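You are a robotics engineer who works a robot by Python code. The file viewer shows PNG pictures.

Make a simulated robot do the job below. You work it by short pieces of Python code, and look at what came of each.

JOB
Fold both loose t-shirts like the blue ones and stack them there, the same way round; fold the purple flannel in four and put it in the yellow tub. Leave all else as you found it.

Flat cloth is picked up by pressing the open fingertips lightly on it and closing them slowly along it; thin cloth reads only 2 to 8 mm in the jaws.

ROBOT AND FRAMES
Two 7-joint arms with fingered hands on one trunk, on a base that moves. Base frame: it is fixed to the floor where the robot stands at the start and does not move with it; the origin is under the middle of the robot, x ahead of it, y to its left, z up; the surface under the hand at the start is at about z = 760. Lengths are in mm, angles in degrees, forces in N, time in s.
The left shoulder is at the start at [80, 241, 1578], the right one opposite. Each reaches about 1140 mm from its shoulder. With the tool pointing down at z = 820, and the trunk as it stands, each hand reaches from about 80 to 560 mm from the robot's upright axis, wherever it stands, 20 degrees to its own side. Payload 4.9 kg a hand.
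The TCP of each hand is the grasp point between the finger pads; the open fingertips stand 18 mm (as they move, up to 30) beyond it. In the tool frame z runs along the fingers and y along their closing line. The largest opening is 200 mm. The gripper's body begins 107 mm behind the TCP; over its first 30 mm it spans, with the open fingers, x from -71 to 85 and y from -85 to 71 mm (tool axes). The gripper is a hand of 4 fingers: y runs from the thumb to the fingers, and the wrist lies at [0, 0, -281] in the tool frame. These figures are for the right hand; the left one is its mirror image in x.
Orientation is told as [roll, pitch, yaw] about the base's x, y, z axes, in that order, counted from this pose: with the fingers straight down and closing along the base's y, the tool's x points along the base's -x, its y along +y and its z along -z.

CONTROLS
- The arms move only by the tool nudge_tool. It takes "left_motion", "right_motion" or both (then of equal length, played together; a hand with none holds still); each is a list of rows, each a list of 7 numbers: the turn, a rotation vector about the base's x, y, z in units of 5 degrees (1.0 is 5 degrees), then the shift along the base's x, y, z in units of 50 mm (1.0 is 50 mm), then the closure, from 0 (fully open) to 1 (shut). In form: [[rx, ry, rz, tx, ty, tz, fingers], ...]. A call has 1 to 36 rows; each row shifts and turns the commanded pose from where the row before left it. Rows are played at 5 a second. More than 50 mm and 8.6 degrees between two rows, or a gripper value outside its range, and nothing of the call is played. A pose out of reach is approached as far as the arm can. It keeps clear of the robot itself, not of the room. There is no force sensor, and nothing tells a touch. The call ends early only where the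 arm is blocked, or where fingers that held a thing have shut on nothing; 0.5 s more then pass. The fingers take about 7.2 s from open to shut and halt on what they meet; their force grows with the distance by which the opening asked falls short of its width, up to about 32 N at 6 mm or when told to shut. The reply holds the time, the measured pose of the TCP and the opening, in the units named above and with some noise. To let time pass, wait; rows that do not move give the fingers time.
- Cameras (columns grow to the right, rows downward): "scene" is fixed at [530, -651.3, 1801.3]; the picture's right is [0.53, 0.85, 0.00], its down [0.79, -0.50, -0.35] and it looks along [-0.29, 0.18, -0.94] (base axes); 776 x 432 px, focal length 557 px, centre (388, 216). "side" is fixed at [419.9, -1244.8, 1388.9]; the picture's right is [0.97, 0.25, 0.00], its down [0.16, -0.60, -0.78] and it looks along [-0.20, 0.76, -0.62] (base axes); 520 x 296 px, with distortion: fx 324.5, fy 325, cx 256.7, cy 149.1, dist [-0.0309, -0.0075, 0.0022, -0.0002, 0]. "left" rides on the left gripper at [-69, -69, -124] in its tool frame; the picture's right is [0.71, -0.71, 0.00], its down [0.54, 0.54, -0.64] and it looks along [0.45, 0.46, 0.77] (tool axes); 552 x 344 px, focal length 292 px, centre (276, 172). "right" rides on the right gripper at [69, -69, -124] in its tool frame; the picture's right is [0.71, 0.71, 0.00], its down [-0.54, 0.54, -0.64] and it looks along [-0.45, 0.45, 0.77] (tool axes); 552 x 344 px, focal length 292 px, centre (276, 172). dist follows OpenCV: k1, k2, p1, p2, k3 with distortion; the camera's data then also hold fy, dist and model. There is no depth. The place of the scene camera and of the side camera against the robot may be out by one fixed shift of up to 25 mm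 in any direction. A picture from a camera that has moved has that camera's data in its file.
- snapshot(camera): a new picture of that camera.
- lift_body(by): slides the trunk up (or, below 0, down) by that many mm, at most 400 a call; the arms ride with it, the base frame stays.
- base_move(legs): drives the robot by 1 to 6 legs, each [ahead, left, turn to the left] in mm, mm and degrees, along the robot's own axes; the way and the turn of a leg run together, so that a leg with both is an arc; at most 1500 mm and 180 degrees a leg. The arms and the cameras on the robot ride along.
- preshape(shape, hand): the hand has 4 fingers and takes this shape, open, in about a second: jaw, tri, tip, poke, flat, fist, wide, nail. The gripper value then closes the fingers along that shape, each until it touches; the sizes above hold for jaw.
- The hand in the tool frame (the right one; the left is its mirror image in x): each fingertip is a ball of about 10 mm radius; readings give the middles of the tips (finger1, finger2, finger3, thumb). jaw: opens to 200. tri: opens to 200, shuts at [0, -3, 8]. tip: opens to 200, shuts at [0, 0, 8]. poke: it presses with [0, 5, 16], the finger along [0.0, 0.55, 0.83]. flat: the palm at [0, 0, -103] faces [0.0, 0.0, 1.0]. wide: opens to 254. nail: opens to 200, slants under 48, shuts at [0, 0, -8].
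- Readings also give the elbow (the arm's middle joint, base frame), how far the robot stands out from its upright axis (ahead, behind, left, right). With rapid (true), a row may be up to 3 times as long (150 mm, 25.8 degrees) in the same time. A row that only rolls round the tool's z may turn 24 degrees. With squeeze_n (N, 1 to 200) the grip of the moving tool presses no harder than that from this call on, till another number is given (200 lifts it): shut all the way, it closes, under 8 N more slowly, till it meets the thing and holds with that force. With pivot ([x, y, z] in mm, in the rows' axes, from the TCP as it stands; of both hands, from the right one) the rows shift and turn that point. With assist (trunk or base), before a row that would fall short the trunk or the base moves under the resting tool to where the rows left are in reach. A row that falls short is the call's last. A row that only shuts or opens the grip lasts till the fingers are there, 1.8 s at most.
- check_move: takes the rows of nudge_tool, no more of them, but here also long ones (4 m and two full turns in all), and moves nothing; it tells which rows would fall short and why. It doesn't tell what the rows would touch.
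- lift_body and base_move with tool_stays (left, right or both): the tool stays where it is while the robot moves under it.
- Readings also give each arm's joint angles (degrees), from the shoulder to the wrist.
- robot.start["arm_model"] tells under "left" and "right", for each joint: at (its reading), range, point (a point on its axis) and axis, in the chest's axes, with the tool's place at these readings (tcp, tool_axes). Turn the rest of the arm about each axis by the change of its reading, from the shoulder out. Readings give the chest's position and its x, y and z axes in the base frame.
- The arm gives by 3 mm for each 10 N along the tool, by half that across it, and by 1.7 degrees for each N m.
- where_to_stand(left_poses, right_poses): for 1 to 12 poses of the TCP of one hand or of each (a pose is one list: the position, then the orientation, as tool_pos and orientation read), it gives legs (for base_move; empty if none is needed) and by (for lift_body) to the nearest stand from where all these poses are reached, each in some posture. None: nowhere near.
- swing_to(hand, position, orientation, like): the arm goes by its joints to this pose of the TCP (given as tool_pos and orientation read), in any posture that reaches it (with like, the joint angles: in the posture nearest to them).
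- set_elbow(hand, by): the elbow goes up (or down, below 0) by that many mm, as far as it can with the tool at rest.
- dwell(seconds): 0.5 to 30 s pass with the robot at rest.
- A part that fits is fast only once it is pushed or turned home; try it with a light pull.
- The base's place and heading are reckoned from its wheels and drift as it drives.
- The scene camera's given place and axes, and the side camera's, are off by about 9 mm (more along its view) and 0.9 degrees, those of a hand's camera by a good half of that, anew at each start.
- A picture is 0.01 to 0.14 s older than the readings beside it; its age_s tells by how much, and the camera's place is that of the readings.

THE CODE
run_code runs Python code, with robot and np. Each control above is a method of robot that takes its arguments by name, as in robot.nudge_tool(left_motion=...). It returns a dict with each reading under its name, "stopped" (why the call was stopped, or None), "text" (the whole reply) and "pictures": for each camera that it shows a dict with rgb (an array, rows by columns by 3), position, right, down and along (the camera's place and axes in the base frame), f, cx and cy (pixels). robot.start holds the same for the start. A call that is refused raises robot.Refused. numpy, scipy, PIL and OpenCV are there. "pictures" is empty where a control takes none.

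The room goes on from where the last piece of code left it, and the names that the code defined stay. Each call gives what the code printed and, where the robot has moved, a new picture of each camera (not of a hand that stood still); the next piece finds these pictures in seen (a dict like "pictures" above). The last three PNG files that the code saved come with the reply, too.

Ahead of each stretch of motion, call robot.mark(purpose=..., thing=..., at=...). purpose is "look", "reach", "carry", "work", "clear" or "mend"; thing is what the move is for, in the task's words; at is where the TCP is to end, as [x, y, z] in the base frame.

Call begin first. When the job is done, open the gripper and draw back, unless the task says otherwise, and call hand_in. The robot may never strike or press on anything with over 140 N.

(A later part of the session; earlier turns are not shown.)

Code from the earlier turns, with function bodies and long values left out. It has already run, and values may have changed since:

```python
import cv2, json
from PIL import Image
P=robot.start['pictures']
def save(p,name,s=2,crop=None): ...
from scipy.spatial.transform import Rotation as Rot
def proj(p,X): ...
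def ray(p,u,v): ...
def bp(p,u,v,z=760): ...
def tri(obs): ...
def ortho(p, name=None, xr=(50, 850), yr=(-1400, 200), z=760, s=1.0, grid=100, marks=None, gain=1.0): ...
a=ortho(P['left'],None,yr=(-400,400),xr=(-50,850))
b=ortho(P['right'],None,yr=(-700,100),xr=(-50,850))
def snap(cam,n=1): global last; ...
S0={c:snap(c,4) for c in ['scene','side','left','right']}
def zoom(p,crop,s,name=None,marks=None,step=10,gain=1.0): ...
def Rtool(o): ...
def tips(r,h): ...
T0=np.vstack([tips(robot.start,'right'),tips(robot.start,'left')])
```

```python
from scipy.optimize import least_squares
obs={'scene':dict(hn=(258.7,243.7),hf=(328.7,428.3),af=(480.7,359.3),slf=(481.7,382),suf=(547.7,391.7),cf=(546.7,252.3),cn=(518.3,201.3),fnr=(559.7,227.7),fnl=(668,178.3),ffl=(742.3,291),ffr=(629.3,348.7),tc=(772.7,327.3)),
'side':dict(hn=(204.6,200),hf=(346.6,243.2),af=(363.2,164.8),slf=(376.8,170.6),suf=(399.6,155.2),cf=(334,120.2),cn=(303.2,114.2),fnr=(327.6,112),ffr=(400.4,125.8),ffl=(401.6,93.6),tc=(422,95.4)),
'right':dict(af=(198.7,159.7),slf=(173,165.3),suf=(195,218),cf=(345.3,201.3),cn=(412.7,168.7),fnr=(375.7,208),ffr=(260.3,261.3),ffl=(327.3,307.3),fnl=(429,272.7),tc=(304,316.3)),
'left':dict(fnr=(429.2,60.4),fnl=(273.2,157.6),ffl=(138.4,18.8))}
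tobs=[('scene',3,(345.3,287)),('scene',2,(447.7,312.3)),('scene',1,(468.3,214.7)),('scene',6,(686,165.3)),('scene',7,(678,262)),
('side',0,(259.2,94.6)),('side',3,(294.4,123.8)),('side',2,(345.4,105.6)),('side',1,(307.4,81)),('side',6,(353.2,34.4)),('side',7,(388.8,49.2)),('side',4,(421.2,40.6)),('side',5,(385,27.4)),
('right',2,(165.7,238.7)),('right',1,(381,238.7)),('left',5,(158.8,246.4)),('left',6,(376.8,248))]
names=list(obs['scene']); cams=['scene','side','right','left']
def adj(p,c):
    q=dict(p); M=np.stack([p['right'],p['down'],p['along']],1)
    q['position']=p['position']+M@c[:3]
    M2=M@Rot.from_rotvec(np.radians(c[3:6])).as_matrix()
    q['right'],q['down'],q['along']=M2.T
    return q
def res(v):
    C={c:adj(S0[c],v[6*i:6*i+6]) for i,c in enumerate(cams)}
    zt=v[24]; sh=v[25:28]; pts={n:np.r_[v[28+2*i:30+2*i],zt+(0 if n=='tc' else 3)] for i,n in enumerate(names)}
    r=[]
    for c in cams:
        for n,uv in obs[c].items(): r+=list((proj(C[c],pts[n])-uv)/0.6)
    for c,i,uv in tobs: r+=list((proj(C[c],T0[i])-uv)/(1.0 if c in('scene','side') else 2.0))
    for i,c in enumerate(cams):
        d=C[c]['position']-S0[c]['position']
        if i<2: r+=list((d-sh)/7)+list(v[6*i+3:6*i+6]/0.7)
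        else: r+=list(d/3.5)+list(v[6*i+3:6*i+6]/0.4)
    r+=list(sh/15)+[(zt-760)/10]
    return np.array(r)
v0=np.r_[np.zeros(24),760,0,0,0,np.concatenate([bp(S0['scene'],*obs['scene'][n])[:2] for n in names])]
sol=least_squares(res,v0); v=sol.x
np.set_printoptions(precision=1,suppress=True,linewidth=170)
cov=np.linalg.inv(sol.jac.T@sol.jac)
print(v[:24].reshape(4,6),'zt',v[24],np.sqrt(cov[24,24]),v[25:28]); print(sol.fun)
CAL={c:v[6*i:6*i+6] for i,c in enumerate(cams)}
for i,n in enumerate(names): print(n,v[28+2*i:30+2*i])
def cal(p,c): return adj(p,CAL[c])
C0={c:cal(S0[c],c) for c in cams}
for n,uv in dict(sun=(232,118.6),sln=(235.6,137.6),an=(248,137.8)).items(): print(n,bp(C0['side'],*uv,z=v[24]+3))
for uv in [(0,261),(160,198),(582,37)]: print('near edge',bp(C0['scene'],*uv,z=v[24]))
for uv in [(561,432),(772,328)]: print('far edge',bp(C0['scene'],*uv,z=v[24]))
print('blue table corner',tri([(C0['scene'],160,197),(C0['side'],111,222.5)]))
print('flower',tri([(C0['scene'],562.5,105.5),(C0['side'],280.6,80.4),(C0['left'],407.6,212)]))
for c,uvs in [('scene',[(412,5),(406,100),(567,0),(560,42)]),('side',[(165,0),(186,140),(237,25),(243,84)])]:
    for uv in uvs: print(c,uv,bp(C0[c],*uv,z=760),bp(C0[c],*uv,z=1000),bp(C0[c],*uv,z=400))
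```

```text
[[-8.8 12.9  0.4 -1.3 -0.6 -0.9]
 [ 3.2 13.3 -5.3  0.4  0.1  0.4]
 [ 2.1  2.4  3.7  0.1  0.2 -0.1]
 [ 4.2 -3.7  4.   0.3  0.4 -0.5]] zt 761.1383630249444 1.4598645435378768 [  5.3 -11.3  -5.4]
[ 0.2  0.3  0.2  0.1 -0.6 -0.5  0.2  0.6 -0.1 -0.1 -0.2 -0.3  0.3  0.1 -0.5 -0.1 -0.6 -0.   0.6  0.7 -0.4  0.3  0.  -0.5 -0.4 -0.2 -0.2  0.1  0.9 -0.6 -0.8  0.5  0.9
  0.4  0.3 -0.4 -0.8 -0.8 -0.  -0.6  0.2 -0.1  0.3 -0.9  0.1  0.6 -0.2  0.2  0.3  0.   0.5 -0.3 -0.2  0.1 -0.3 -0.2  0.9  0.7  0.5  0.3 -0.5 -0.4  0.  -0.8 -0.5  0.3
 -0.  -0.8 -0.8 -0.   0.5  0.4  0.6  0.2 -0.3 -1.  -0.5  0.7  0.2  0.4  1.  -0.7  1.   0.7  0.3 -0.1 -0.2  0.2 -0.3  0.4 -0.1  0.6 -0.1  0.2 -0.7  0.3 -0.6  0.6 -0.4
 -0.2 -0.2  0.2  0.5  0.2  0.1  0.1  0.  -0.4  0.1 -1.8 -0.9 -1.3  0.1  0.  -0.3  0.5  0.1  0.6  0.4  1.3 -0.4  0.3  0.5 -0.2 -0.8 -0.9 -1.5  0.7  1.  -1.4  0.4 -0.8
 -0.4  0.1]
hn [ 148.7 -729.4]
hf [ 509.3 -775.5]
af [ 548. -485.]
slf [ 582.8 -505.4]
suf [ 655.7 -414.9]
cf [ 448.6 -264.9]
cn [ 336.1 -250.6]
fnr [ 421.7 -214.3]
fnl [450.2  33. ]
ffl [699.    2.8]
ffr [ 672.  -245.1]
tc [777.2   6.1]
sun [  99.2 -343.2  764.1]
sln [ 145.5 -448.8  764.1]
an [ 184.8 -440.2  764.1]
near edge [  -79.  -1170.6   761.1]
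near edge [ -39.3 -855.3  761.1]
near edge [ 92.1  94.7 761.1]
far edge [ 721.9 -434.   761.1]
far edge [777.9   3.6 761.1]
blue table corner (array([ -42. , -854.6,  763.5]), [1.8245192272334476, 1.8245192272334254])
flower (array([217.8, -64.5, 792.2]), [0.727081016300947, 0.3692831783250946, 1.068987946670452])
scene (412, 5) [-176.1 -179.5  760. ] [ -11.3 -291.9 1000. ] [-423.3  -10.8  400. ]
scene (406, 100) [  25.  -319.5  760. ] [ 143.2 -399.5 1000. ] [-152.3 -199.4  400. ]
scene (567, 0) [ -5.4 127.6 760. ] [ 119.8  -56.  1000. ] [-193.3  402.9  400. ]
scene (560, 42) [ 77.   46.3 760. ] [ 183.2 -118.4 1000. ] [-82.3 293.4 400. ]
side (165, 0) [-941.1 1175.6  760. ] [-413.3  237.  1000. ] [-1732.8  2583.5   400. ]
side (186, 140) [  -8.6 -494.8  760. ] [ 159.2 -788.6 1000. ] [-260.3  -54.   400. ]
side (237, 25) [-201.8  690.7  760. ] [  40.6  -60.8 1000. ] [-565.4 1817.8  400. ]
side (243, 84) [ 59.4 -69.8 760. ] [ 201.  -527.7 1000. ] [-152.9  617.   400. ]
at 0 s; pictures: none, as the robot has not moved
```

```python
TH=np.radians(-7.7)
EU=np.array([np.cos(TH),np.sin(TH),0]); EW=np.array([-np.sin(TH),np.cos(TH),0]); EZ=np.array([0,0,1.])
MT=np.stack([EU,EW,EZ],1)
def B(p): return np.asarray(p,float)@MT.T      # table frame (u,w,z) -> base
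def Tb(p): return np.asarray(p,float)@MT       # base -> table frame
def tcam(p):
    q=dict(p)
    for k in('position','right','down','along'): q[k]=Tb(p[k])
    return q
def TC(p,c): return tcam(cal(p,c))
K0={c:TC(S0[c],c) for c in cams}
robot.mark(purpose='reach',thing='green t-shirt',at=B([170,-340,780]).tolist())
r=robot.preshape(shape='tip',hand='left')
r=robot.preshape(shape='tip',hand='right')
print(r['text'])
ims=[ortho(K0[c],None,xr=(60,420),yr=(-200,130),z=z,s=1.6,grid=50) for c,z in(('scene',791),('left',791),('scene',765))]
Image.fromarray(np.hstack(ims)).save('a.png')
zoom(K0['left'],(300,100,500,270),7,'b.png',gain=1.8)
```

```text
t: 1.8
left_tool_pos: [579.0, -93.2, 1015.8]
left_orientation: [0.1, 0.2, 0.0]
left_width: 199.6
left_shape: tip
left_fingertips: [[-145.2, -0.5, -12.7], [0.3, 109.8, 8.2], [146.1, -0.6, -12.8], [0.0, -110.3, 7.4]]
left_joint angles: [-35.6, 21.3, 2.3, 91.5, -0.9, -112.8, 123.1]
left_elbow: [244.0, 126.0, 1177.0]
right_tool_pos: [354.9, -524.8, 978.7]
right_orientation: [0.1, 0.1, 0.0]
right_width: 200.0
right_shape: tip
right_fingertips: [[143.5, 0.0, -10.7], [0.4, 109.0, 6.9], [-143.9, 0.3, -10.8], [0.3, -110.7, 7.5]]
right_joint angles: [20.1, -6.0, 24.1, 119.8, 2.7, -114.1, -132.9]
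right_elbow: [65.0, -254.0, 1130.0]
trunk travel left (down, up): [-596.0, 244.0]
robot x, y, heading: [-2.7, 0.6, -0.1]
stands out: [740.0, 300.0, 350.0, 650.0]
chest position: [4.3, -2.7, 1578.3]
chest axes: [[1.0, 0.0, -0.0027], [0.0, 1.0, 0.0017], [0.0027, -0.0017, 1.0]]
at 2 s; pictures: scene, side, a.png, b.png
```

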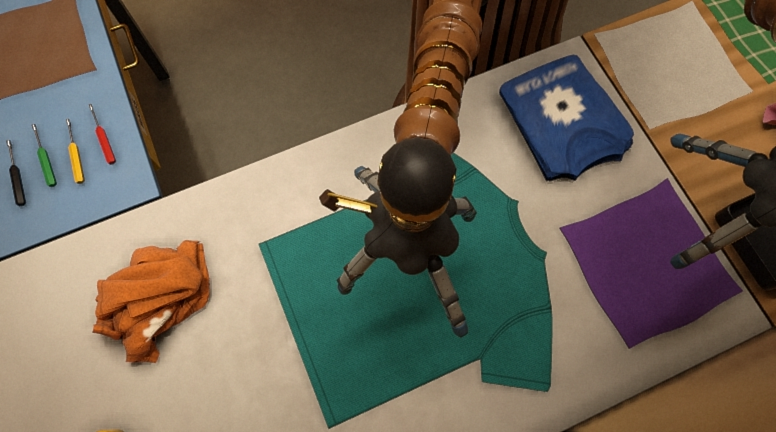

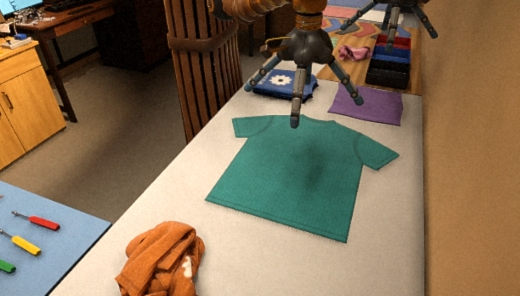

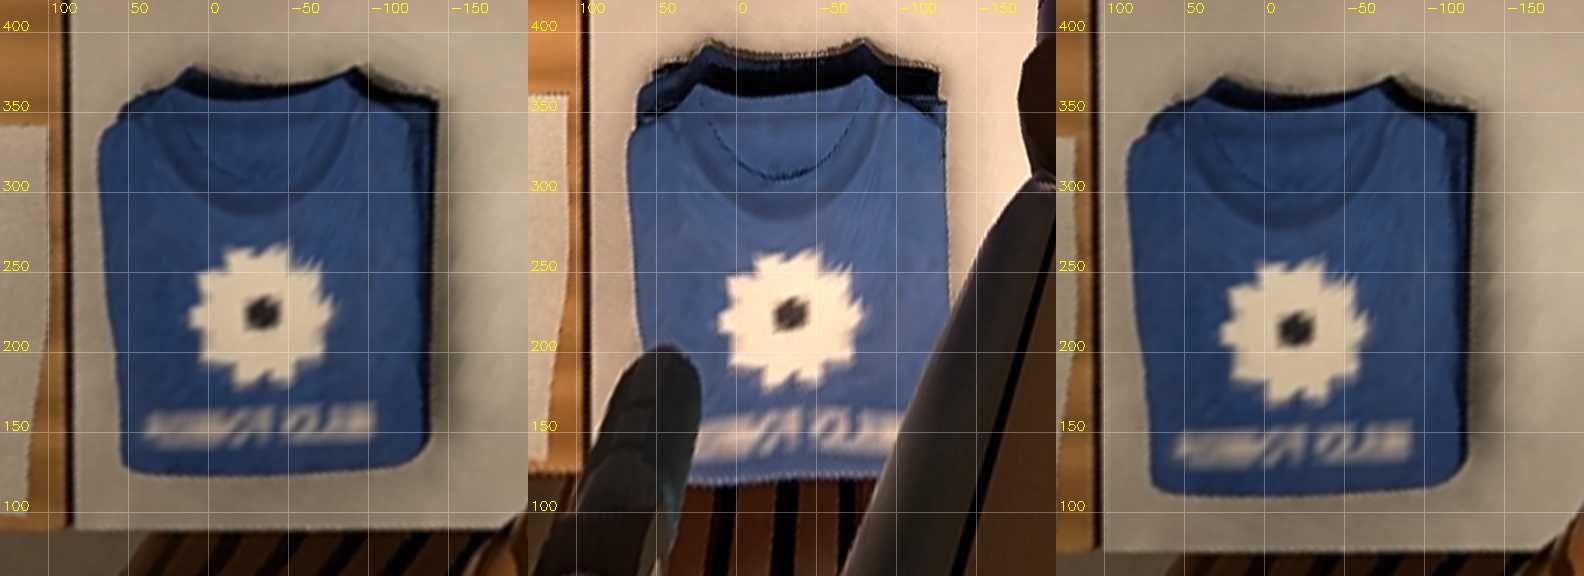

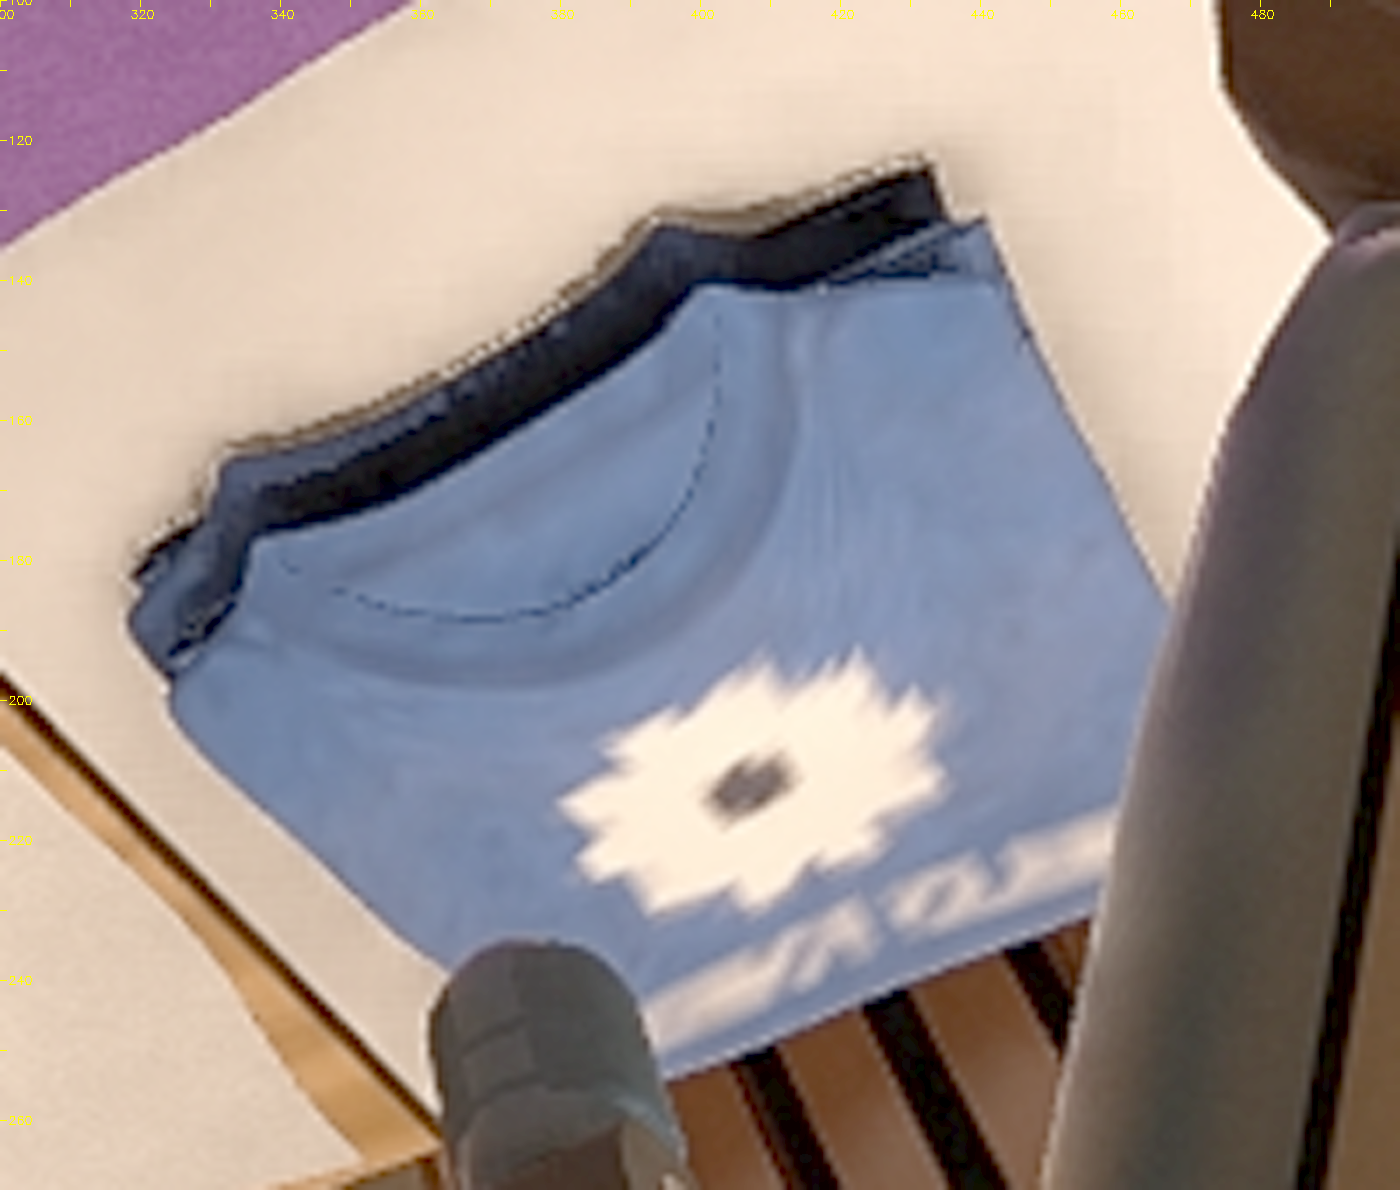

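```python
AM=robot.start['arm_model']
def fk(h,q):
    m=AM[h]; R=np.eye(3); t=np.zeros(3); pts=[]; axs=[]
    for i in range(7):
        a=np.array(m['axis'][i]);a=a/np.linalg.norm(a); p=np.array(m['point'][i])
        pts.append(R@p+t); axs.append(R@a)
        Ri=Rot.from_rotvec(a*np.radians(q[i]-m['at'][i])).as_matrix()
        t=R@(p-Ri@p)+t; R=R@Ri
    return R@np.array(m['tcp'])+t, R@np.array(m['tool_axes']).T, np.array(pts), np.array(axs)
def Rz(a): return Rot.from_euler('z',a,degrees=True).as_matrix()
def Rx(a): return Rot.from_euler('x',a,degrees=True).as_matrix()
def Ry(a): return Rot.from_euler('y',a,degrees=True).as_matrix()
R0=np.diag([-1,1,-1.])
def ik(h,pos,R,stand,q0=None,wq=0.02):
    # pos,R in table frame; stand=(u,w,heading,chest z)
    Rb=Rz(stand[2]); c=np.array([stand[0],stand[1],stand[3]])+Rb@np.array([7,-3,0])
    p=Rb.T@(np.array(pos)-c); Rc=Rb.T@R
    lo,hi=np.array(AM[h]['range']).T
    if q0 is None: q0=np.array([0,25,0,80,0,-90,0.])
    def f(q):
        t,Rt,_,_=fk(h,q)
        return np.r_[t-p,np.degrees(Rot.from_matrix(Rt@Rc.T).as_rotvec())*4,wq*(q-q0)]
    s=least_squares(f,np.clip(q0,lo+1.1,hi-1.1),bounds=(lo+1,hi-1),max_nfev=60)
    pts=fk(h,s.x)[2]@Rb.T+c
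    return s.x,np.linalg.norm(s.fun[:6]),pts[[1,3,5]]
def segd(a,b,c,d):
    t=np.linspace(0,1,25)[:,None]; return np.linalg.norm((a+t*(b-a))[:,None]-(c+t*(d-c))[None],axis=2).min()
poses=[('near',(180,-362,780),-149,(255,-665,780),0),('near end',(470,-362,790),-149,(395,-665,790),0),('far',(668,-362,780),-60,(596,-665,780),0),('farend',(380,-362,790),-60,(455,-665,790),0),
('H0',(510,-685,780),-90,(340,-685,780),-90),('Hmid',(510,-450,960),-90,(340,-450,960),-90),('H1',(510,-235,790),-90,(340,-235,790),-90)]
for stand in [(-70,-400,0,1458),(-70,-360,-20,1458)]:
    print(stand)
    for n,pl,yl,pr,yr in poses:
        ql,el,Pl=ik('left',pl,Rz(yl)@R0,stand); qr,er,Pr=ik('right',pr,Rz(yr)@R0,stand)
        print(n,ql.round(),round(el,1),qr.round(),round(er,1),'gap',round(segd(Pl[1],Pl[2],Pr[1],Pr[2])))
```

```text
(-70, -400, 0, 1458)
near [-27. -27. -15. 124.  -7. -99. -20.] 0.0 [-24. -30.  17. 126.   9. -97. -80.] 0.0 gap 311
near end [ -11.    6.  -14.   97.    1. -103.  -34.] 0.0 [  -7.   -9.    9.  113.    2. -104.  -92.] 0.0 gap 312
far [-19.  32.   3.  58.  -2. -90.  46.] 0.0 [ 12.  17. -12.  81.   4. -98. -89.] 0.0 gap 311
farend [ -11.   -5.  -17.  108.   -1. -104.   57.] 0.0 [   0.   -1.    3.  105.    0. -104.  -93.] 0.0 gap 299
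H0 [-45.  39.  -4.  45.   2. -85.  48.] 0.0 [   2.  -16.    4.  118.    1. -102.   -6.] 0.0 gap 127
Hmid [  14.   35.  -63.  100.   34. -114.   59.] 0.0 [  69.  -38.  -77.  130.  -41. -114.  -15.] 0.0 gap 144
H1 [  -5.    6.   -4.   97.    0. -103.    9.] 0.0 [ -34.    9.  -20.   93.    3. -102.   54.] 0.0 gap 35
(-70, -360, -20, 1458)
near [-21. -33. -14. 128.  -7. -96.  -7.] 0.0 [ -21.  -16.    7.  117.    2. -102.  -96.] 0.0 gap 294
near end [  -5.   -3.   -3.  107.   -0. -104.  -32.] 0.0 [  -5.    2.   -9.  101.    1. -104.  -96.] 0.0 gap 312
far [ -5.  21.   8.  76.  -3. -97.  47.] 0.0 [ -3.  31. -23.  62.  12. -91. -87.] 0.0 gap 311
farend [   2.  -13.  -14.  117.   -3. -104.   60.] 0.0 [  -0.   10.  -17.   92.    3. -102.  -92.] 0.0 gap 299
H0 [-30.  29.  -1.  62.   1. -92.  52.] 0.0 [  -5.   -4.   -5.  107.   -0. -103.  -10.] 0.0 gap 133
Hmid [  44.   36.  -79.  111.   39. -114.   70.] 0.0 [  69.  -37.  -89.  121.  -41. -114.  -19.] 0.0 gap 158
H1 [   5.   -3.    5.  108.    0. -104.   10.] 0.0 [ -45.   15.  -23.   87.    6. -100.   48.] 0.0 gap 39
at 2 s; pictures: none, as the robot has not moved
```

```python
ST={}
def upd(r):
    for k,v_ in r.items():
        if k not in('text','pictures'): ST[k]=v_
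    return r
upd(r)
def stand_now():
    x,y,hd=ST['robot x, y, heading']; p=Tb([x,y,0]); return (p[0],p[1],hd+7.7,ST['chest position'][2])
def leg_to(u,w,hd):
    x,y,h0=ST['robot x, y, heading']; t=B([u,w,0]); th=(hd-7.7)-h0
    d=Rz(-h0-th/2)@np.array([t[0]-x,t[1]-y,0]); s=np.sinc(th/360)
    return [float(d[0]/s),float(d[1]/s),float(th)]
def pose(h): return Tb(ST[h+'_tool_pos']), MT.T@Rtool(ST[h+'_orientation'])
def rpy(R): return Rot.from_matrix(R@R0).as_euler('xyz',degrees=True)
def show():
    for h in('left','right'):
        p,R=pose(h); print(h,'T',p,'rpy',rpy(R),'w',ST[h+'_width'],'q',np.array(ST[h+'_joint angles']).round(),'elb',Tb(ST[h+'_elbow']).round())
    print('t',ST['t'],'stand',np.array(stand_now()),'stopped',ST['stopped'])
def mark(purpose,thing,at): robot.mark(purpose=purpose,thing=thing,at=[float(x) for x in B(at)])
mark('reach','green t-shirt',(180,-362,780))
print(leg_to(-60,-380,-15))
r=upd(robot.base_move(legs=[leg_to(-60,-380,-15)])); print(r['text']); show()
```

```text
[-32.7995520682333, -385.6294494892459, -22.599999999999998]
t: 5.1
left_tool_pos: [391.8, -681.8, 1016.0]
left_orientation: [0.2, 0.1, -22.7]
left_width: 199.6
left_shape: tip
left_fingertips: [[-145.2, -0.5, -12.7], [0.3, 109.8, 8.2], [146.1, -0.6, -12.8], [0.0, -110.3, 7.4]]
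left_joint angles: [-35.6, 21.4, 2.3, 91.4, -0.9, -112.8, 123.0]
left_elbow: [167.0, -350.0, 1177.0]
right_tool_pos: [18.3, -993.2, 978.3]
right_orientation: [0.1, 0.1, -22.7]
right_width: 199.6
right_shape: tip
right_fingertips: [[145.9, -0.3, -12.9], [0.4, 109.0, 6.9], [-146.1, -0.3, -13.1], [0.3, -110.7, 7.5]]
right_joint angles: [20.1, -6.1, 24.1, 119.8, 2.8, -114.2, -132.9]
right_elbow: [-144.0, -631.0, 1130.0]
trunk travel left (down, up): [-596.0, 244.0]
robot x, y, heading: [-105.1, -371.6, -22.6]
stands out: [740.0, 300.0, 350.0, 650.0]
chest position: [-104.3, -377.0, 1578.3]
chest axes: [[0.923, -0.3848, -0.0027], [0.3848, 0.923, 0.0025], [0.0015, -0.0034, 1.0]]
left T [ 479.6 -623.2 1016. ] rpy [  0.2   0.1 -15. ] w 199.6 q [ -36.   21.    2.   91.   -1. -113.  123.] elb [ 212. -324. 1177.]
right T [ 151.2 -981.8  978.3] rpy [  0.1   0.1 -15. ] w 199.6 q [  20.   -6.   24.  120.    3. -114. -133.] elb [ -58. -645. 1130.]
t 5.1 stand [ -54.4 -382.3  -14.9 1578.3] stopped None
at 5 s; pictures: scene, right, left, side
```

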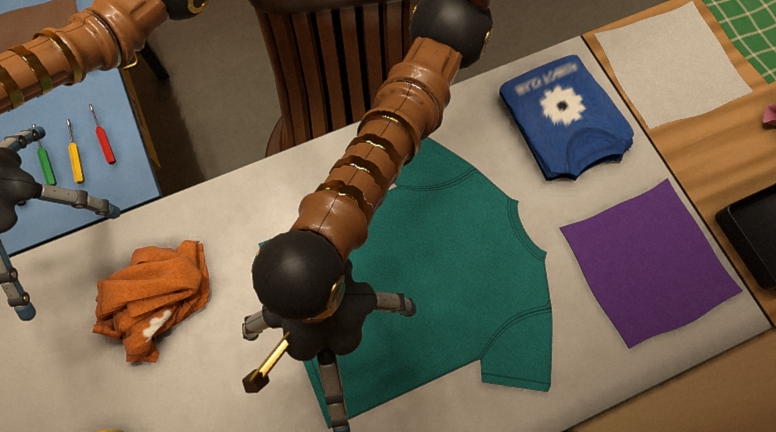

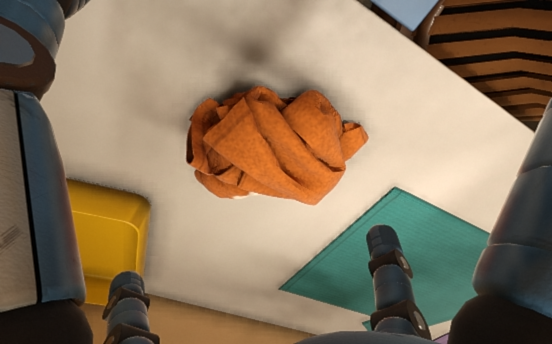

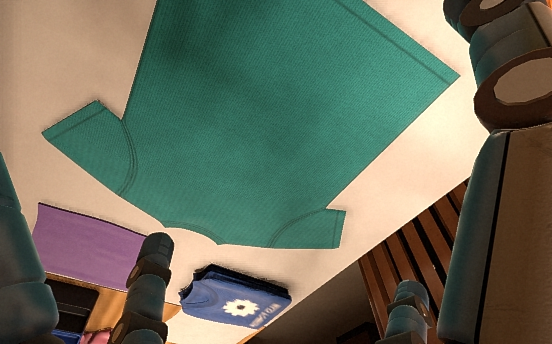

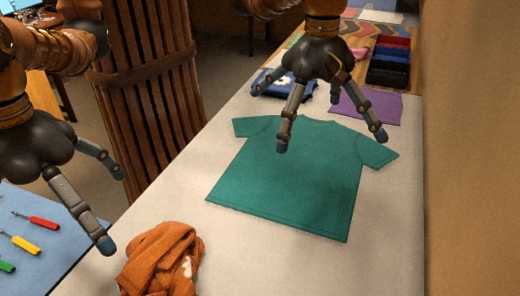

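```python
S1={c:snap(c,3) for c in cams}; R1=dict(ST)
K1={c:TC(S1[c],c) for c in cams}
a=ortho(K1['left'],None,xr=(50,800),yr=(-800,100),z=763,grid=50)
b=ortho(K1['right'],None,xr=(50,800),yr=(-1400,-600),z=763,grid=50)
Image.fromarray(np.hstack([a,b])).save('a.png')
zoom(K1['right'],(0,40,420,344),4,'b.png',gain=1.3)
zoom(K1['left'],(0,0,552,344),3,'c.png',gain=1.3)
```

```text
at 5 s; pictures: a.png, b.png, c.png
```

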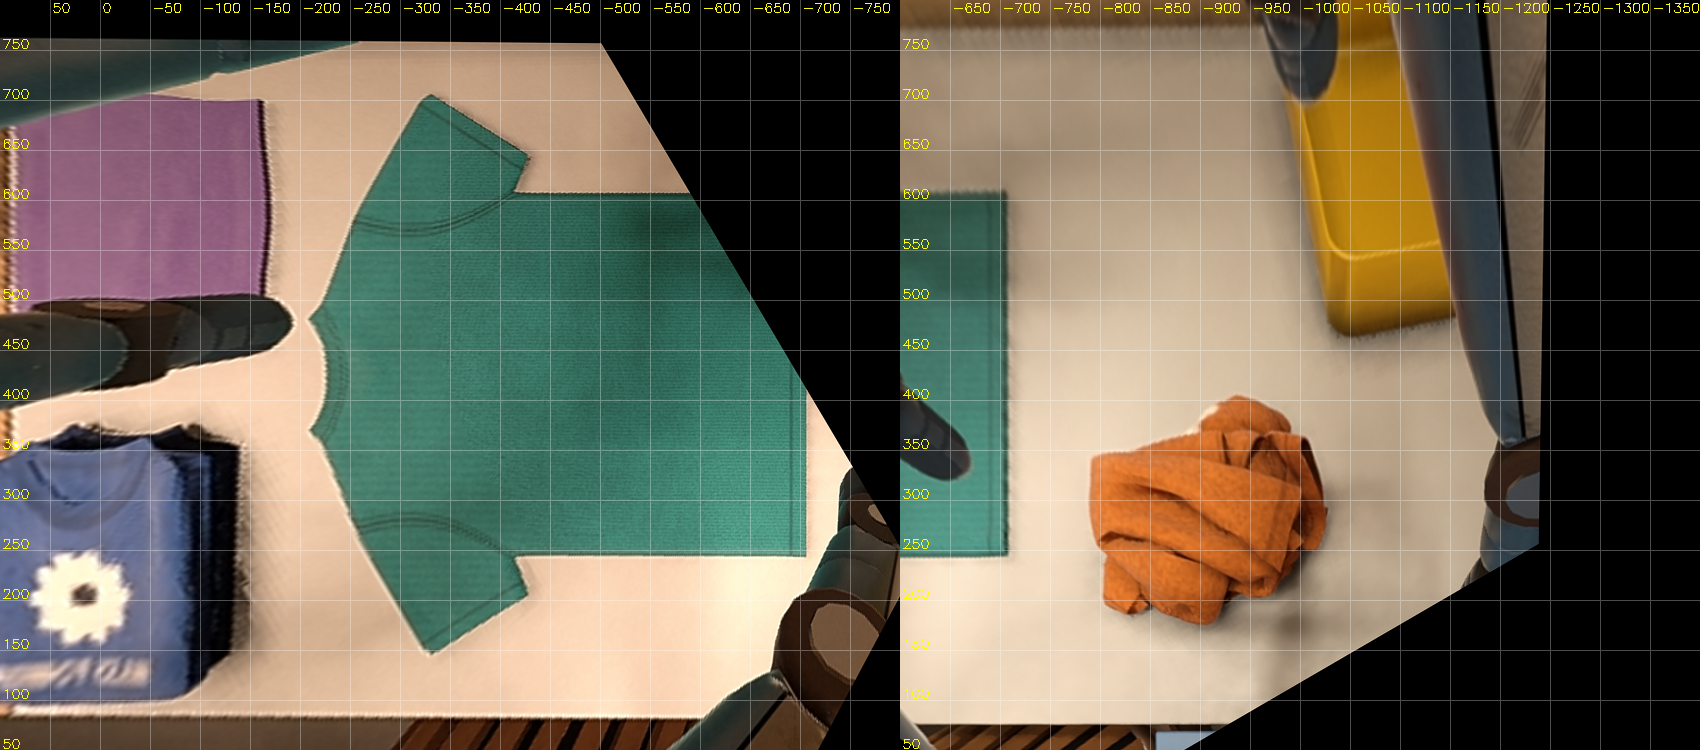

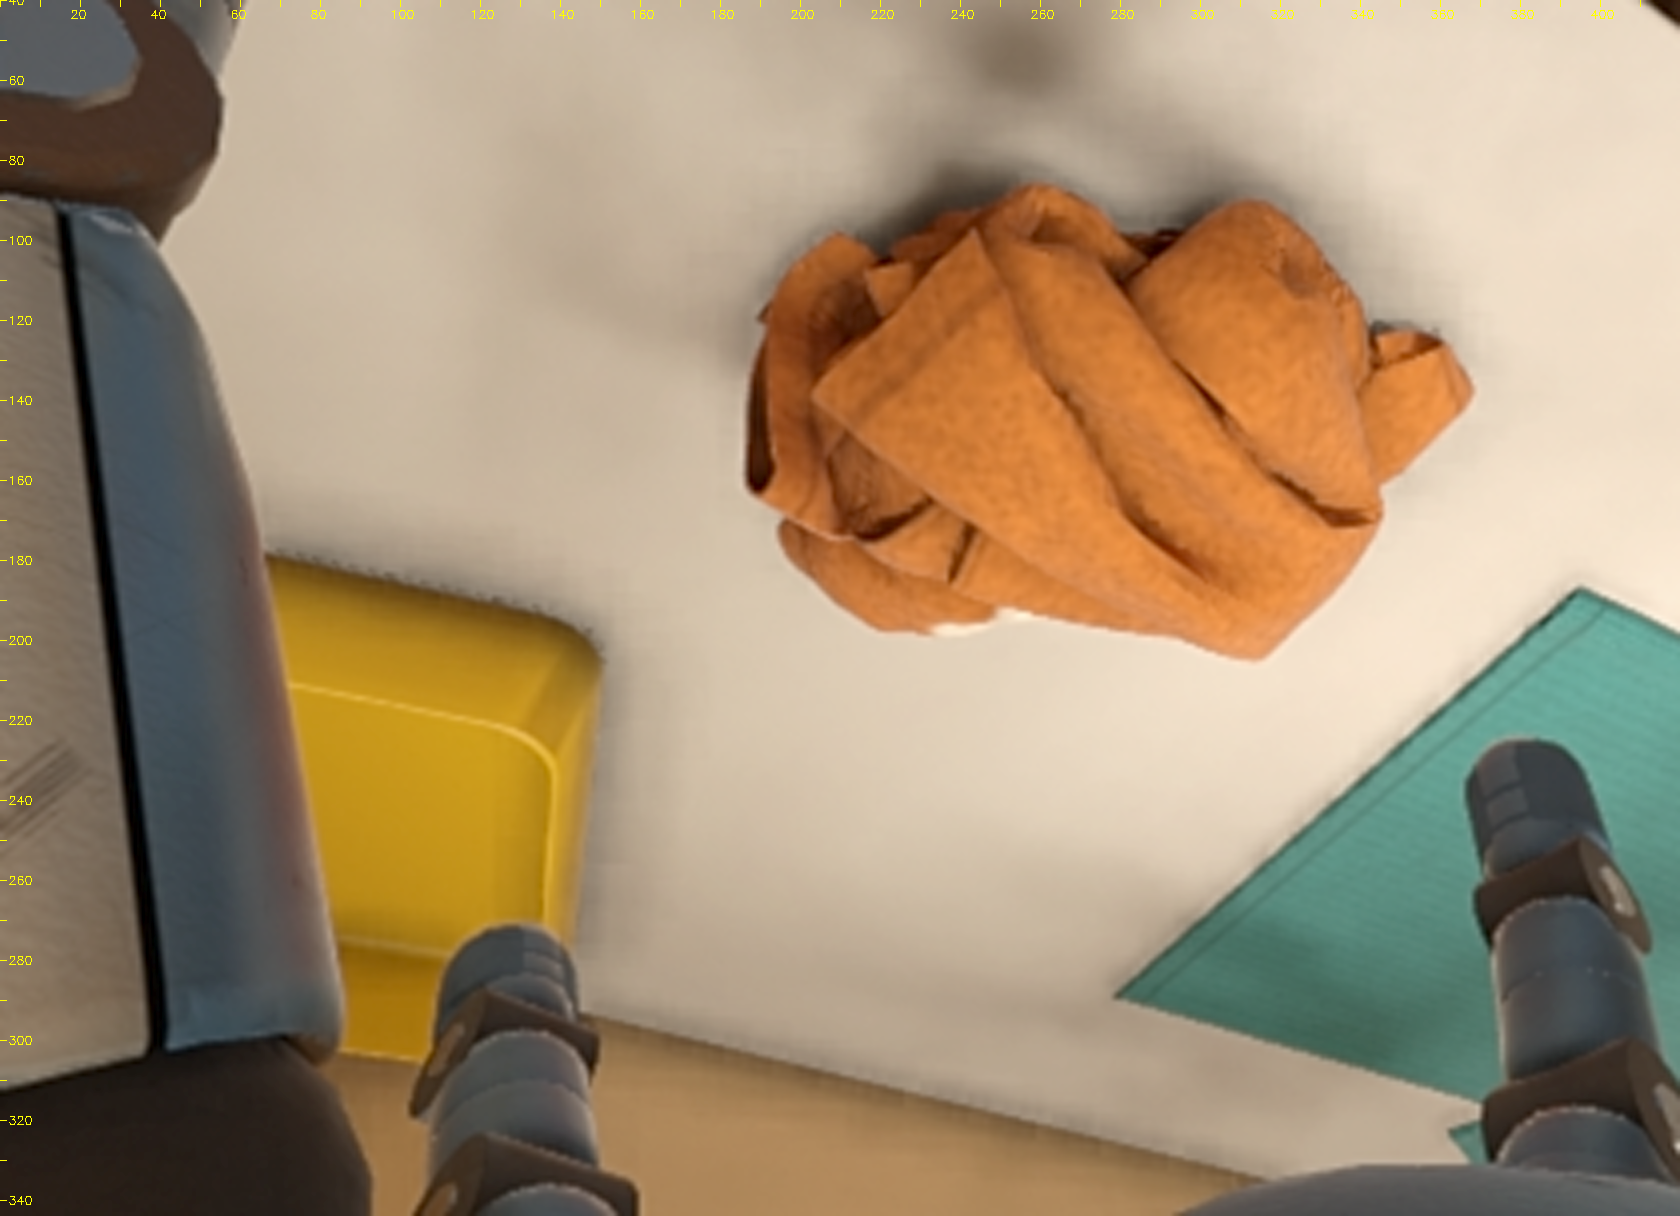

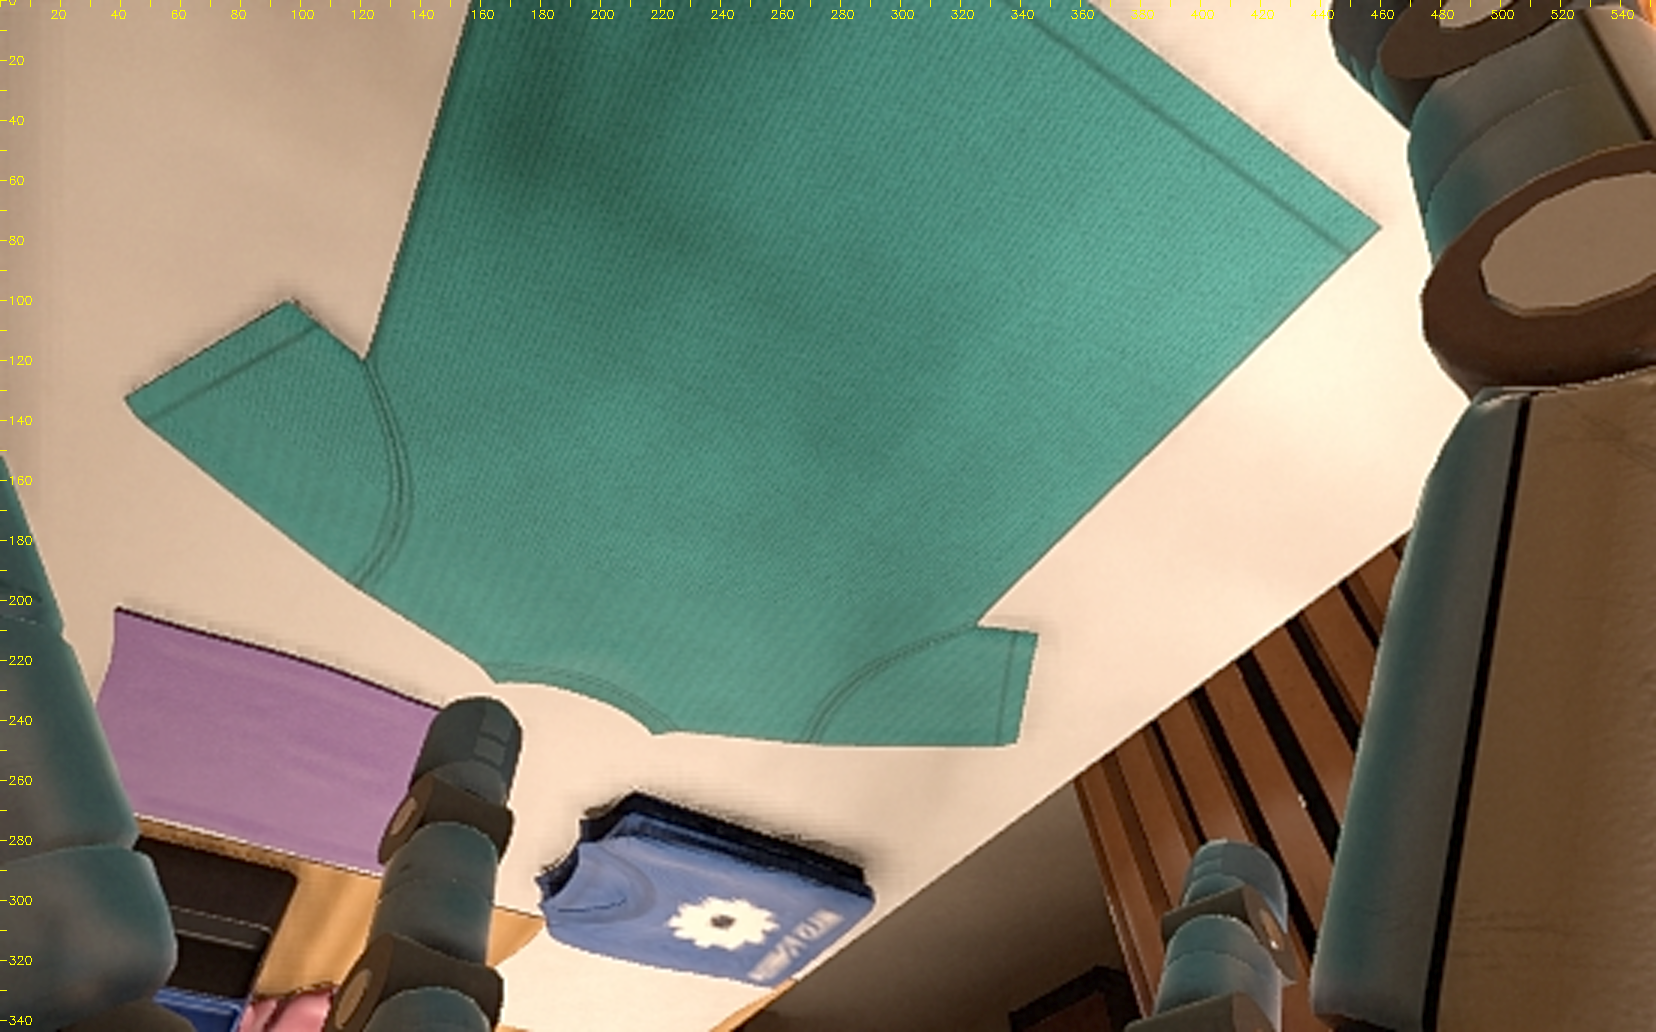

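```python
from scipy.interpolate import CubicSpline, PchipInterpolator
DR=np.array([-1.,5,0])   # true table coords = reckoned + DR
def pose(h): return Tb(ST[h+'_tool_pos'])+DR, MT.T@Rtool(ST[h+'_orientation'])
def TC(p,c):
    q=tcam(cal(p,c))
    if c in('left','right'): q['position']=q['position']+DR
    return q
def mark(purpose,thing,at): robot.mark(purpose=purpose,thing=thing,at=[float(x) for x in B(np.array(at,float)-DR)])
def Re(e): return Rz(e[2])@Ry(e[1])@Rx(e[0])@R0
CMD={}
def sync(h,c=None):
    p,R=pose(h); e=rpy(R)
    if h in CMD:
        e[2]+=360*round((CMD[h]['e'][2]-e[2])/360)
    CMD[h]=dict(p=p,e=e,c=CMD[h]['c'] if c is None else c)
sync('left',0);sync('right',0)
def traj(h,keys,n):
    # keys: (row, pos, (roll,pitch,yaw) or yaw or None, closure or None)
    s=CMD[h]; ts=[0];ps=[s['p']];es=[s['e']];cs=[s['c']]
    for t,p,e,c in keys:
        ts.append(t); ps.append(ps[-1] if p is None else np.array(p,float))
        es.append(es[-1] if e is None else (np.array([0,0,e],float) if np.isscalar(e) else np.array(e,float)))
        cs.append(cs[-1] if c is None else c)
    tt=np.minimum(np.arange(n+1),ts[-1]); X=np.hstack([ps,es])
    Xs=PchipInterpolator([-1e3]+ts+[ts[-1]+1e3],np.vstack([X[0],X,X[-1]]))(tt)
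    return Xs[:,:3],Xs[:,3:],np.interp(tt,ts,cs)
def torows(p,e,c):
    rows=[]
    for i in range(1,len(p)):
        rv=MT@Rot.from_matrix(Re(e[i])@Re(e[i-1]).T).as_rotvec()
        rows.append([float(x) for x in np.r_[np.degrees(rv)/5,B(p[i]-p[i-1])/50,np.clip(c[i],0,1)]])
    return rows
def play(T,check=False,**kw):
    a={h+'_motion':torows(*T[h]) for h in T}
    for h in T:
        A=np.array(a[h+'_motion']); print(h,'max step mm/deg',round(np.linalg.norm(A[:,3:6],axis=1).max()*50,1),round(np.linalg.norm(A[:,:3],axis=1).max()*5,1),'rows',len(A))
    if check:
        r=robot.check_move(**a); print(r['text']); return r
    r=upd(robot.nudge_tool(**a,**kw))
    for h in T:
        p,e,c=T[h]; CMD[h]=dict(p=p[-1].copy(),e=e[-1].copy(),c=float(c[-1]))
        err=pose(h)[0]-p[-1]; print(h,'err',err)
    ex=[l for l in r['text'].split('\n') if l.split(':')[0] not in r]
    if ex: print('NOTE',ex)
    show(); return r
def go(L=None,R=None,check=False,**kw):
    K={h:k for h,k in(('left',L),('right',R)) if k}
    n=max(k[-1][0] for k in K.values())
    return play({h:traj(h,k,n) for h,k in K.items()},check,**kw)
Lk=[(14,(300,-440,950),-85,0.82),(28,(181,-360,815),-149,0.82)]
Rk=[(14,(215,-790,925),-7,0.82),(28,(257,-662,815),0,0.82)]
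go(Lk,Rk,check=True)
```

```text
left max step mm/deg 25.1 6.7 rows 28
right max step mm/deg 19.6 0.8 rows 28
every row is in reach
left fingertips at the last pose, as now bent (base frame): [[-3.0, -442.0, 829.0], [175.0, -485.0, 808.0], [265.0, -326.0, 829.0], [87.0, -283.0, 808.0]]
right fingertips at the last pose, as now bent (base frame): [[21.0, -674.0, 829.0], [181.0, -585.0, 808.0], [311.0, -713.0, 829.0], [152.0, -802.0, 808.0]]
at 5 s; pictures: scene, side
```

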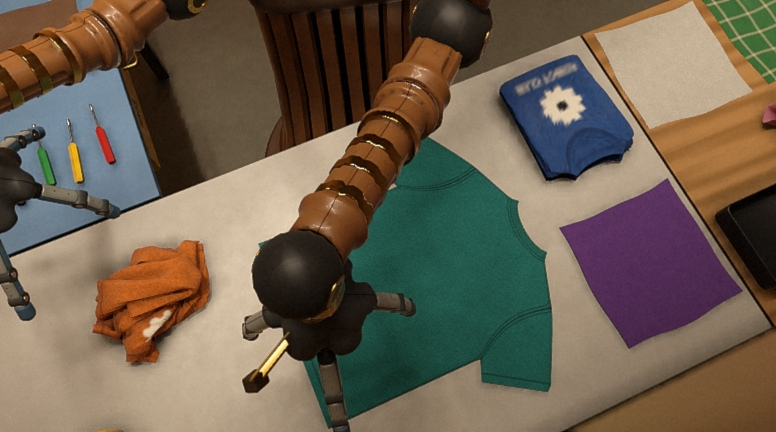

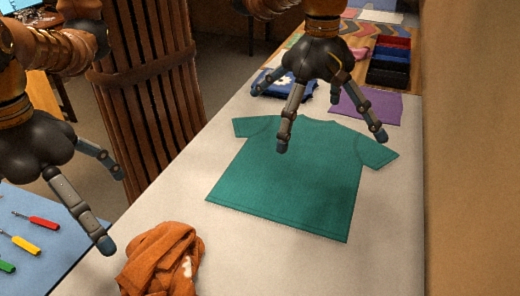

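```python
mark('reach','green t-shirt',(181,-360,815))
r=go(Lk,Rk)
print(ST['left_fingertips'],ST['right_fingertips'],ST['chest position'])
```

```text
left max step mm/deg 25.1 6.7 rows 28
right max step mm/deg 19.6 0.8 rows 28
left err [-0.8  2.   1.1]
right err [-0.5  1.8  1.4]
left T [ 180.2 -358.   816.1] rpy [  -0.4    0.  -148.9] w 36.4 q [-51. -30.   1. 116.   1. -86.   6.] elb [   7.    4. 1172.]
right T [ 256.5 -660.2  816.4] rpy [-0.1  0.2  0.1] w 36.8 q [   3.  -20.   -8.  109.   -3.  -89. -100.] elb [-149. -594. 1145.]
t 11.6 stand [ -54.3 -382.2  -14.9 1578.4] stopped None
[[-145.2, -0.5, -12.7], [-0.7, 27.8, 8.4], [146.1, -0.6, -12.8], [0.3, -28.1, 8.5]] [[145.9, -0.3, -12.9], [0.0, 28.3, 7.9], [-146.1, -0.3, -13.1], [0.2, -28.1, 8.2]] [-105.3, -371.8, 1578.4]
at 12 s; pictures: scene, right, left, side
```

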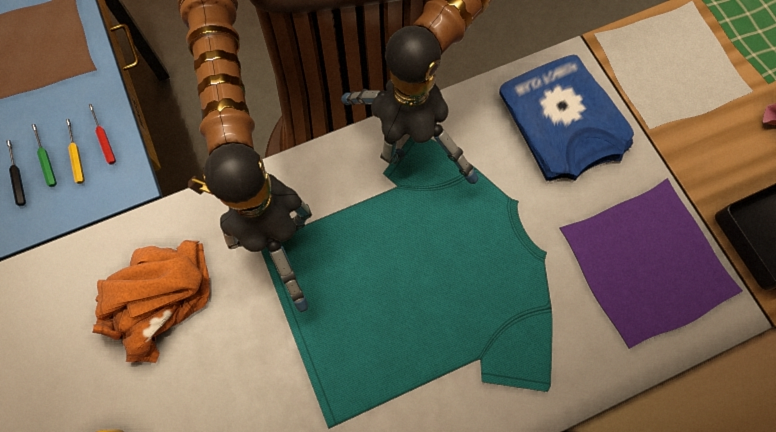

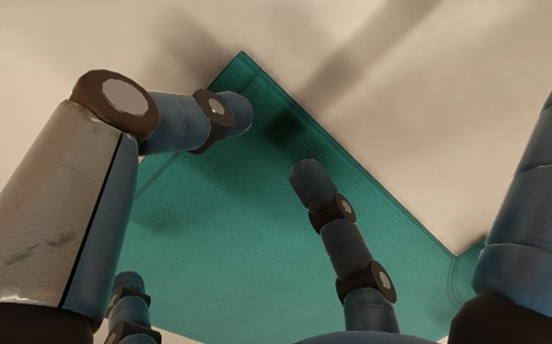

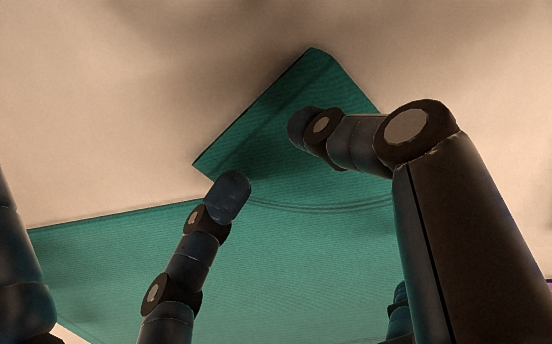

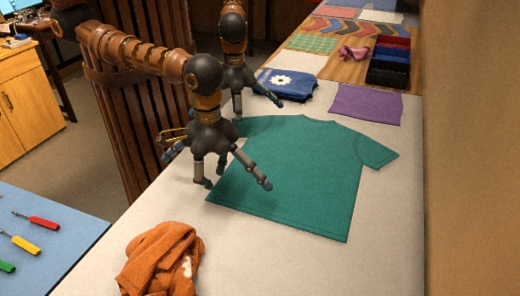

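```python
def look(cs=cams,n=2): return {c:TC(snap(c,n),c) for c in cs}
def tipsT(h):
    p,R=pose(h); return p+np.array(ST[h+'_fingertips'])@R.T
K2=look()
a=ortho(K2['left'],None,xr=(110,310),yr=(-460,-260),z=763,s=3.5,grid=20,marks=tipsT('left'))
b=ortho(K2['right'],None,xr=(190,390),yr=(-760,-560),z=763,s=3.5,grid=20,marks=tipsT('right'))
Image.fromarray(np.hstack([a,b])).save('a.png')
zoom(K2['right'],(100,20,400,240),4,'b.png',gain=1.6,marks=proj(K2['right'],tipsT('right')))
zoom(K2['left'],(150,20,450,240),4,'c.png',gain=2,marks=proj(K2['left'],tipsT('left')))
```

```text
Traceback (most recent call last):
  File "code11", line 6, in <module>
    a=ortho(K2['left'],None,xr=(110,310),yr=(-460,-260),z=763,s=3.5,grid=20,marks=tipsT('left'))
  File "code2", line 43, in ortho
    for m in (marks or []):
              ^^^^^^^^^^^
ValueError: The truth value of an array with more than one element is ambiguous. Use a.any() or a.all()
at 12 s; pictures: none, as the robot has not moved
```

```python
a=ortho(K2['left'],None,xr=(110,310),yr=(-460,-260),z=763,s=3.5,grid=20,marks=list(tipsT('left')))
b=ortho(K2['right'],None,xr=(190,390),yr=(-760,-560),z=763,s=3.5,grid=20,marks=list(tipsT('right')))
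Image.fromarray(np.hstack([a,b])).save('a.png')
zoom(K2['right'],(100,20,400,240),4,'b.png',gain=1.6,marks=proj(K2['right'],tipsT('right')))
zoom(K2['left'],(150,20,450,240),4,'c.png',gain=2,marks=proj(K2['left'],tipsT('left')))
```

```text
at 12 s; pictures: a.png, b.png, c.png
```

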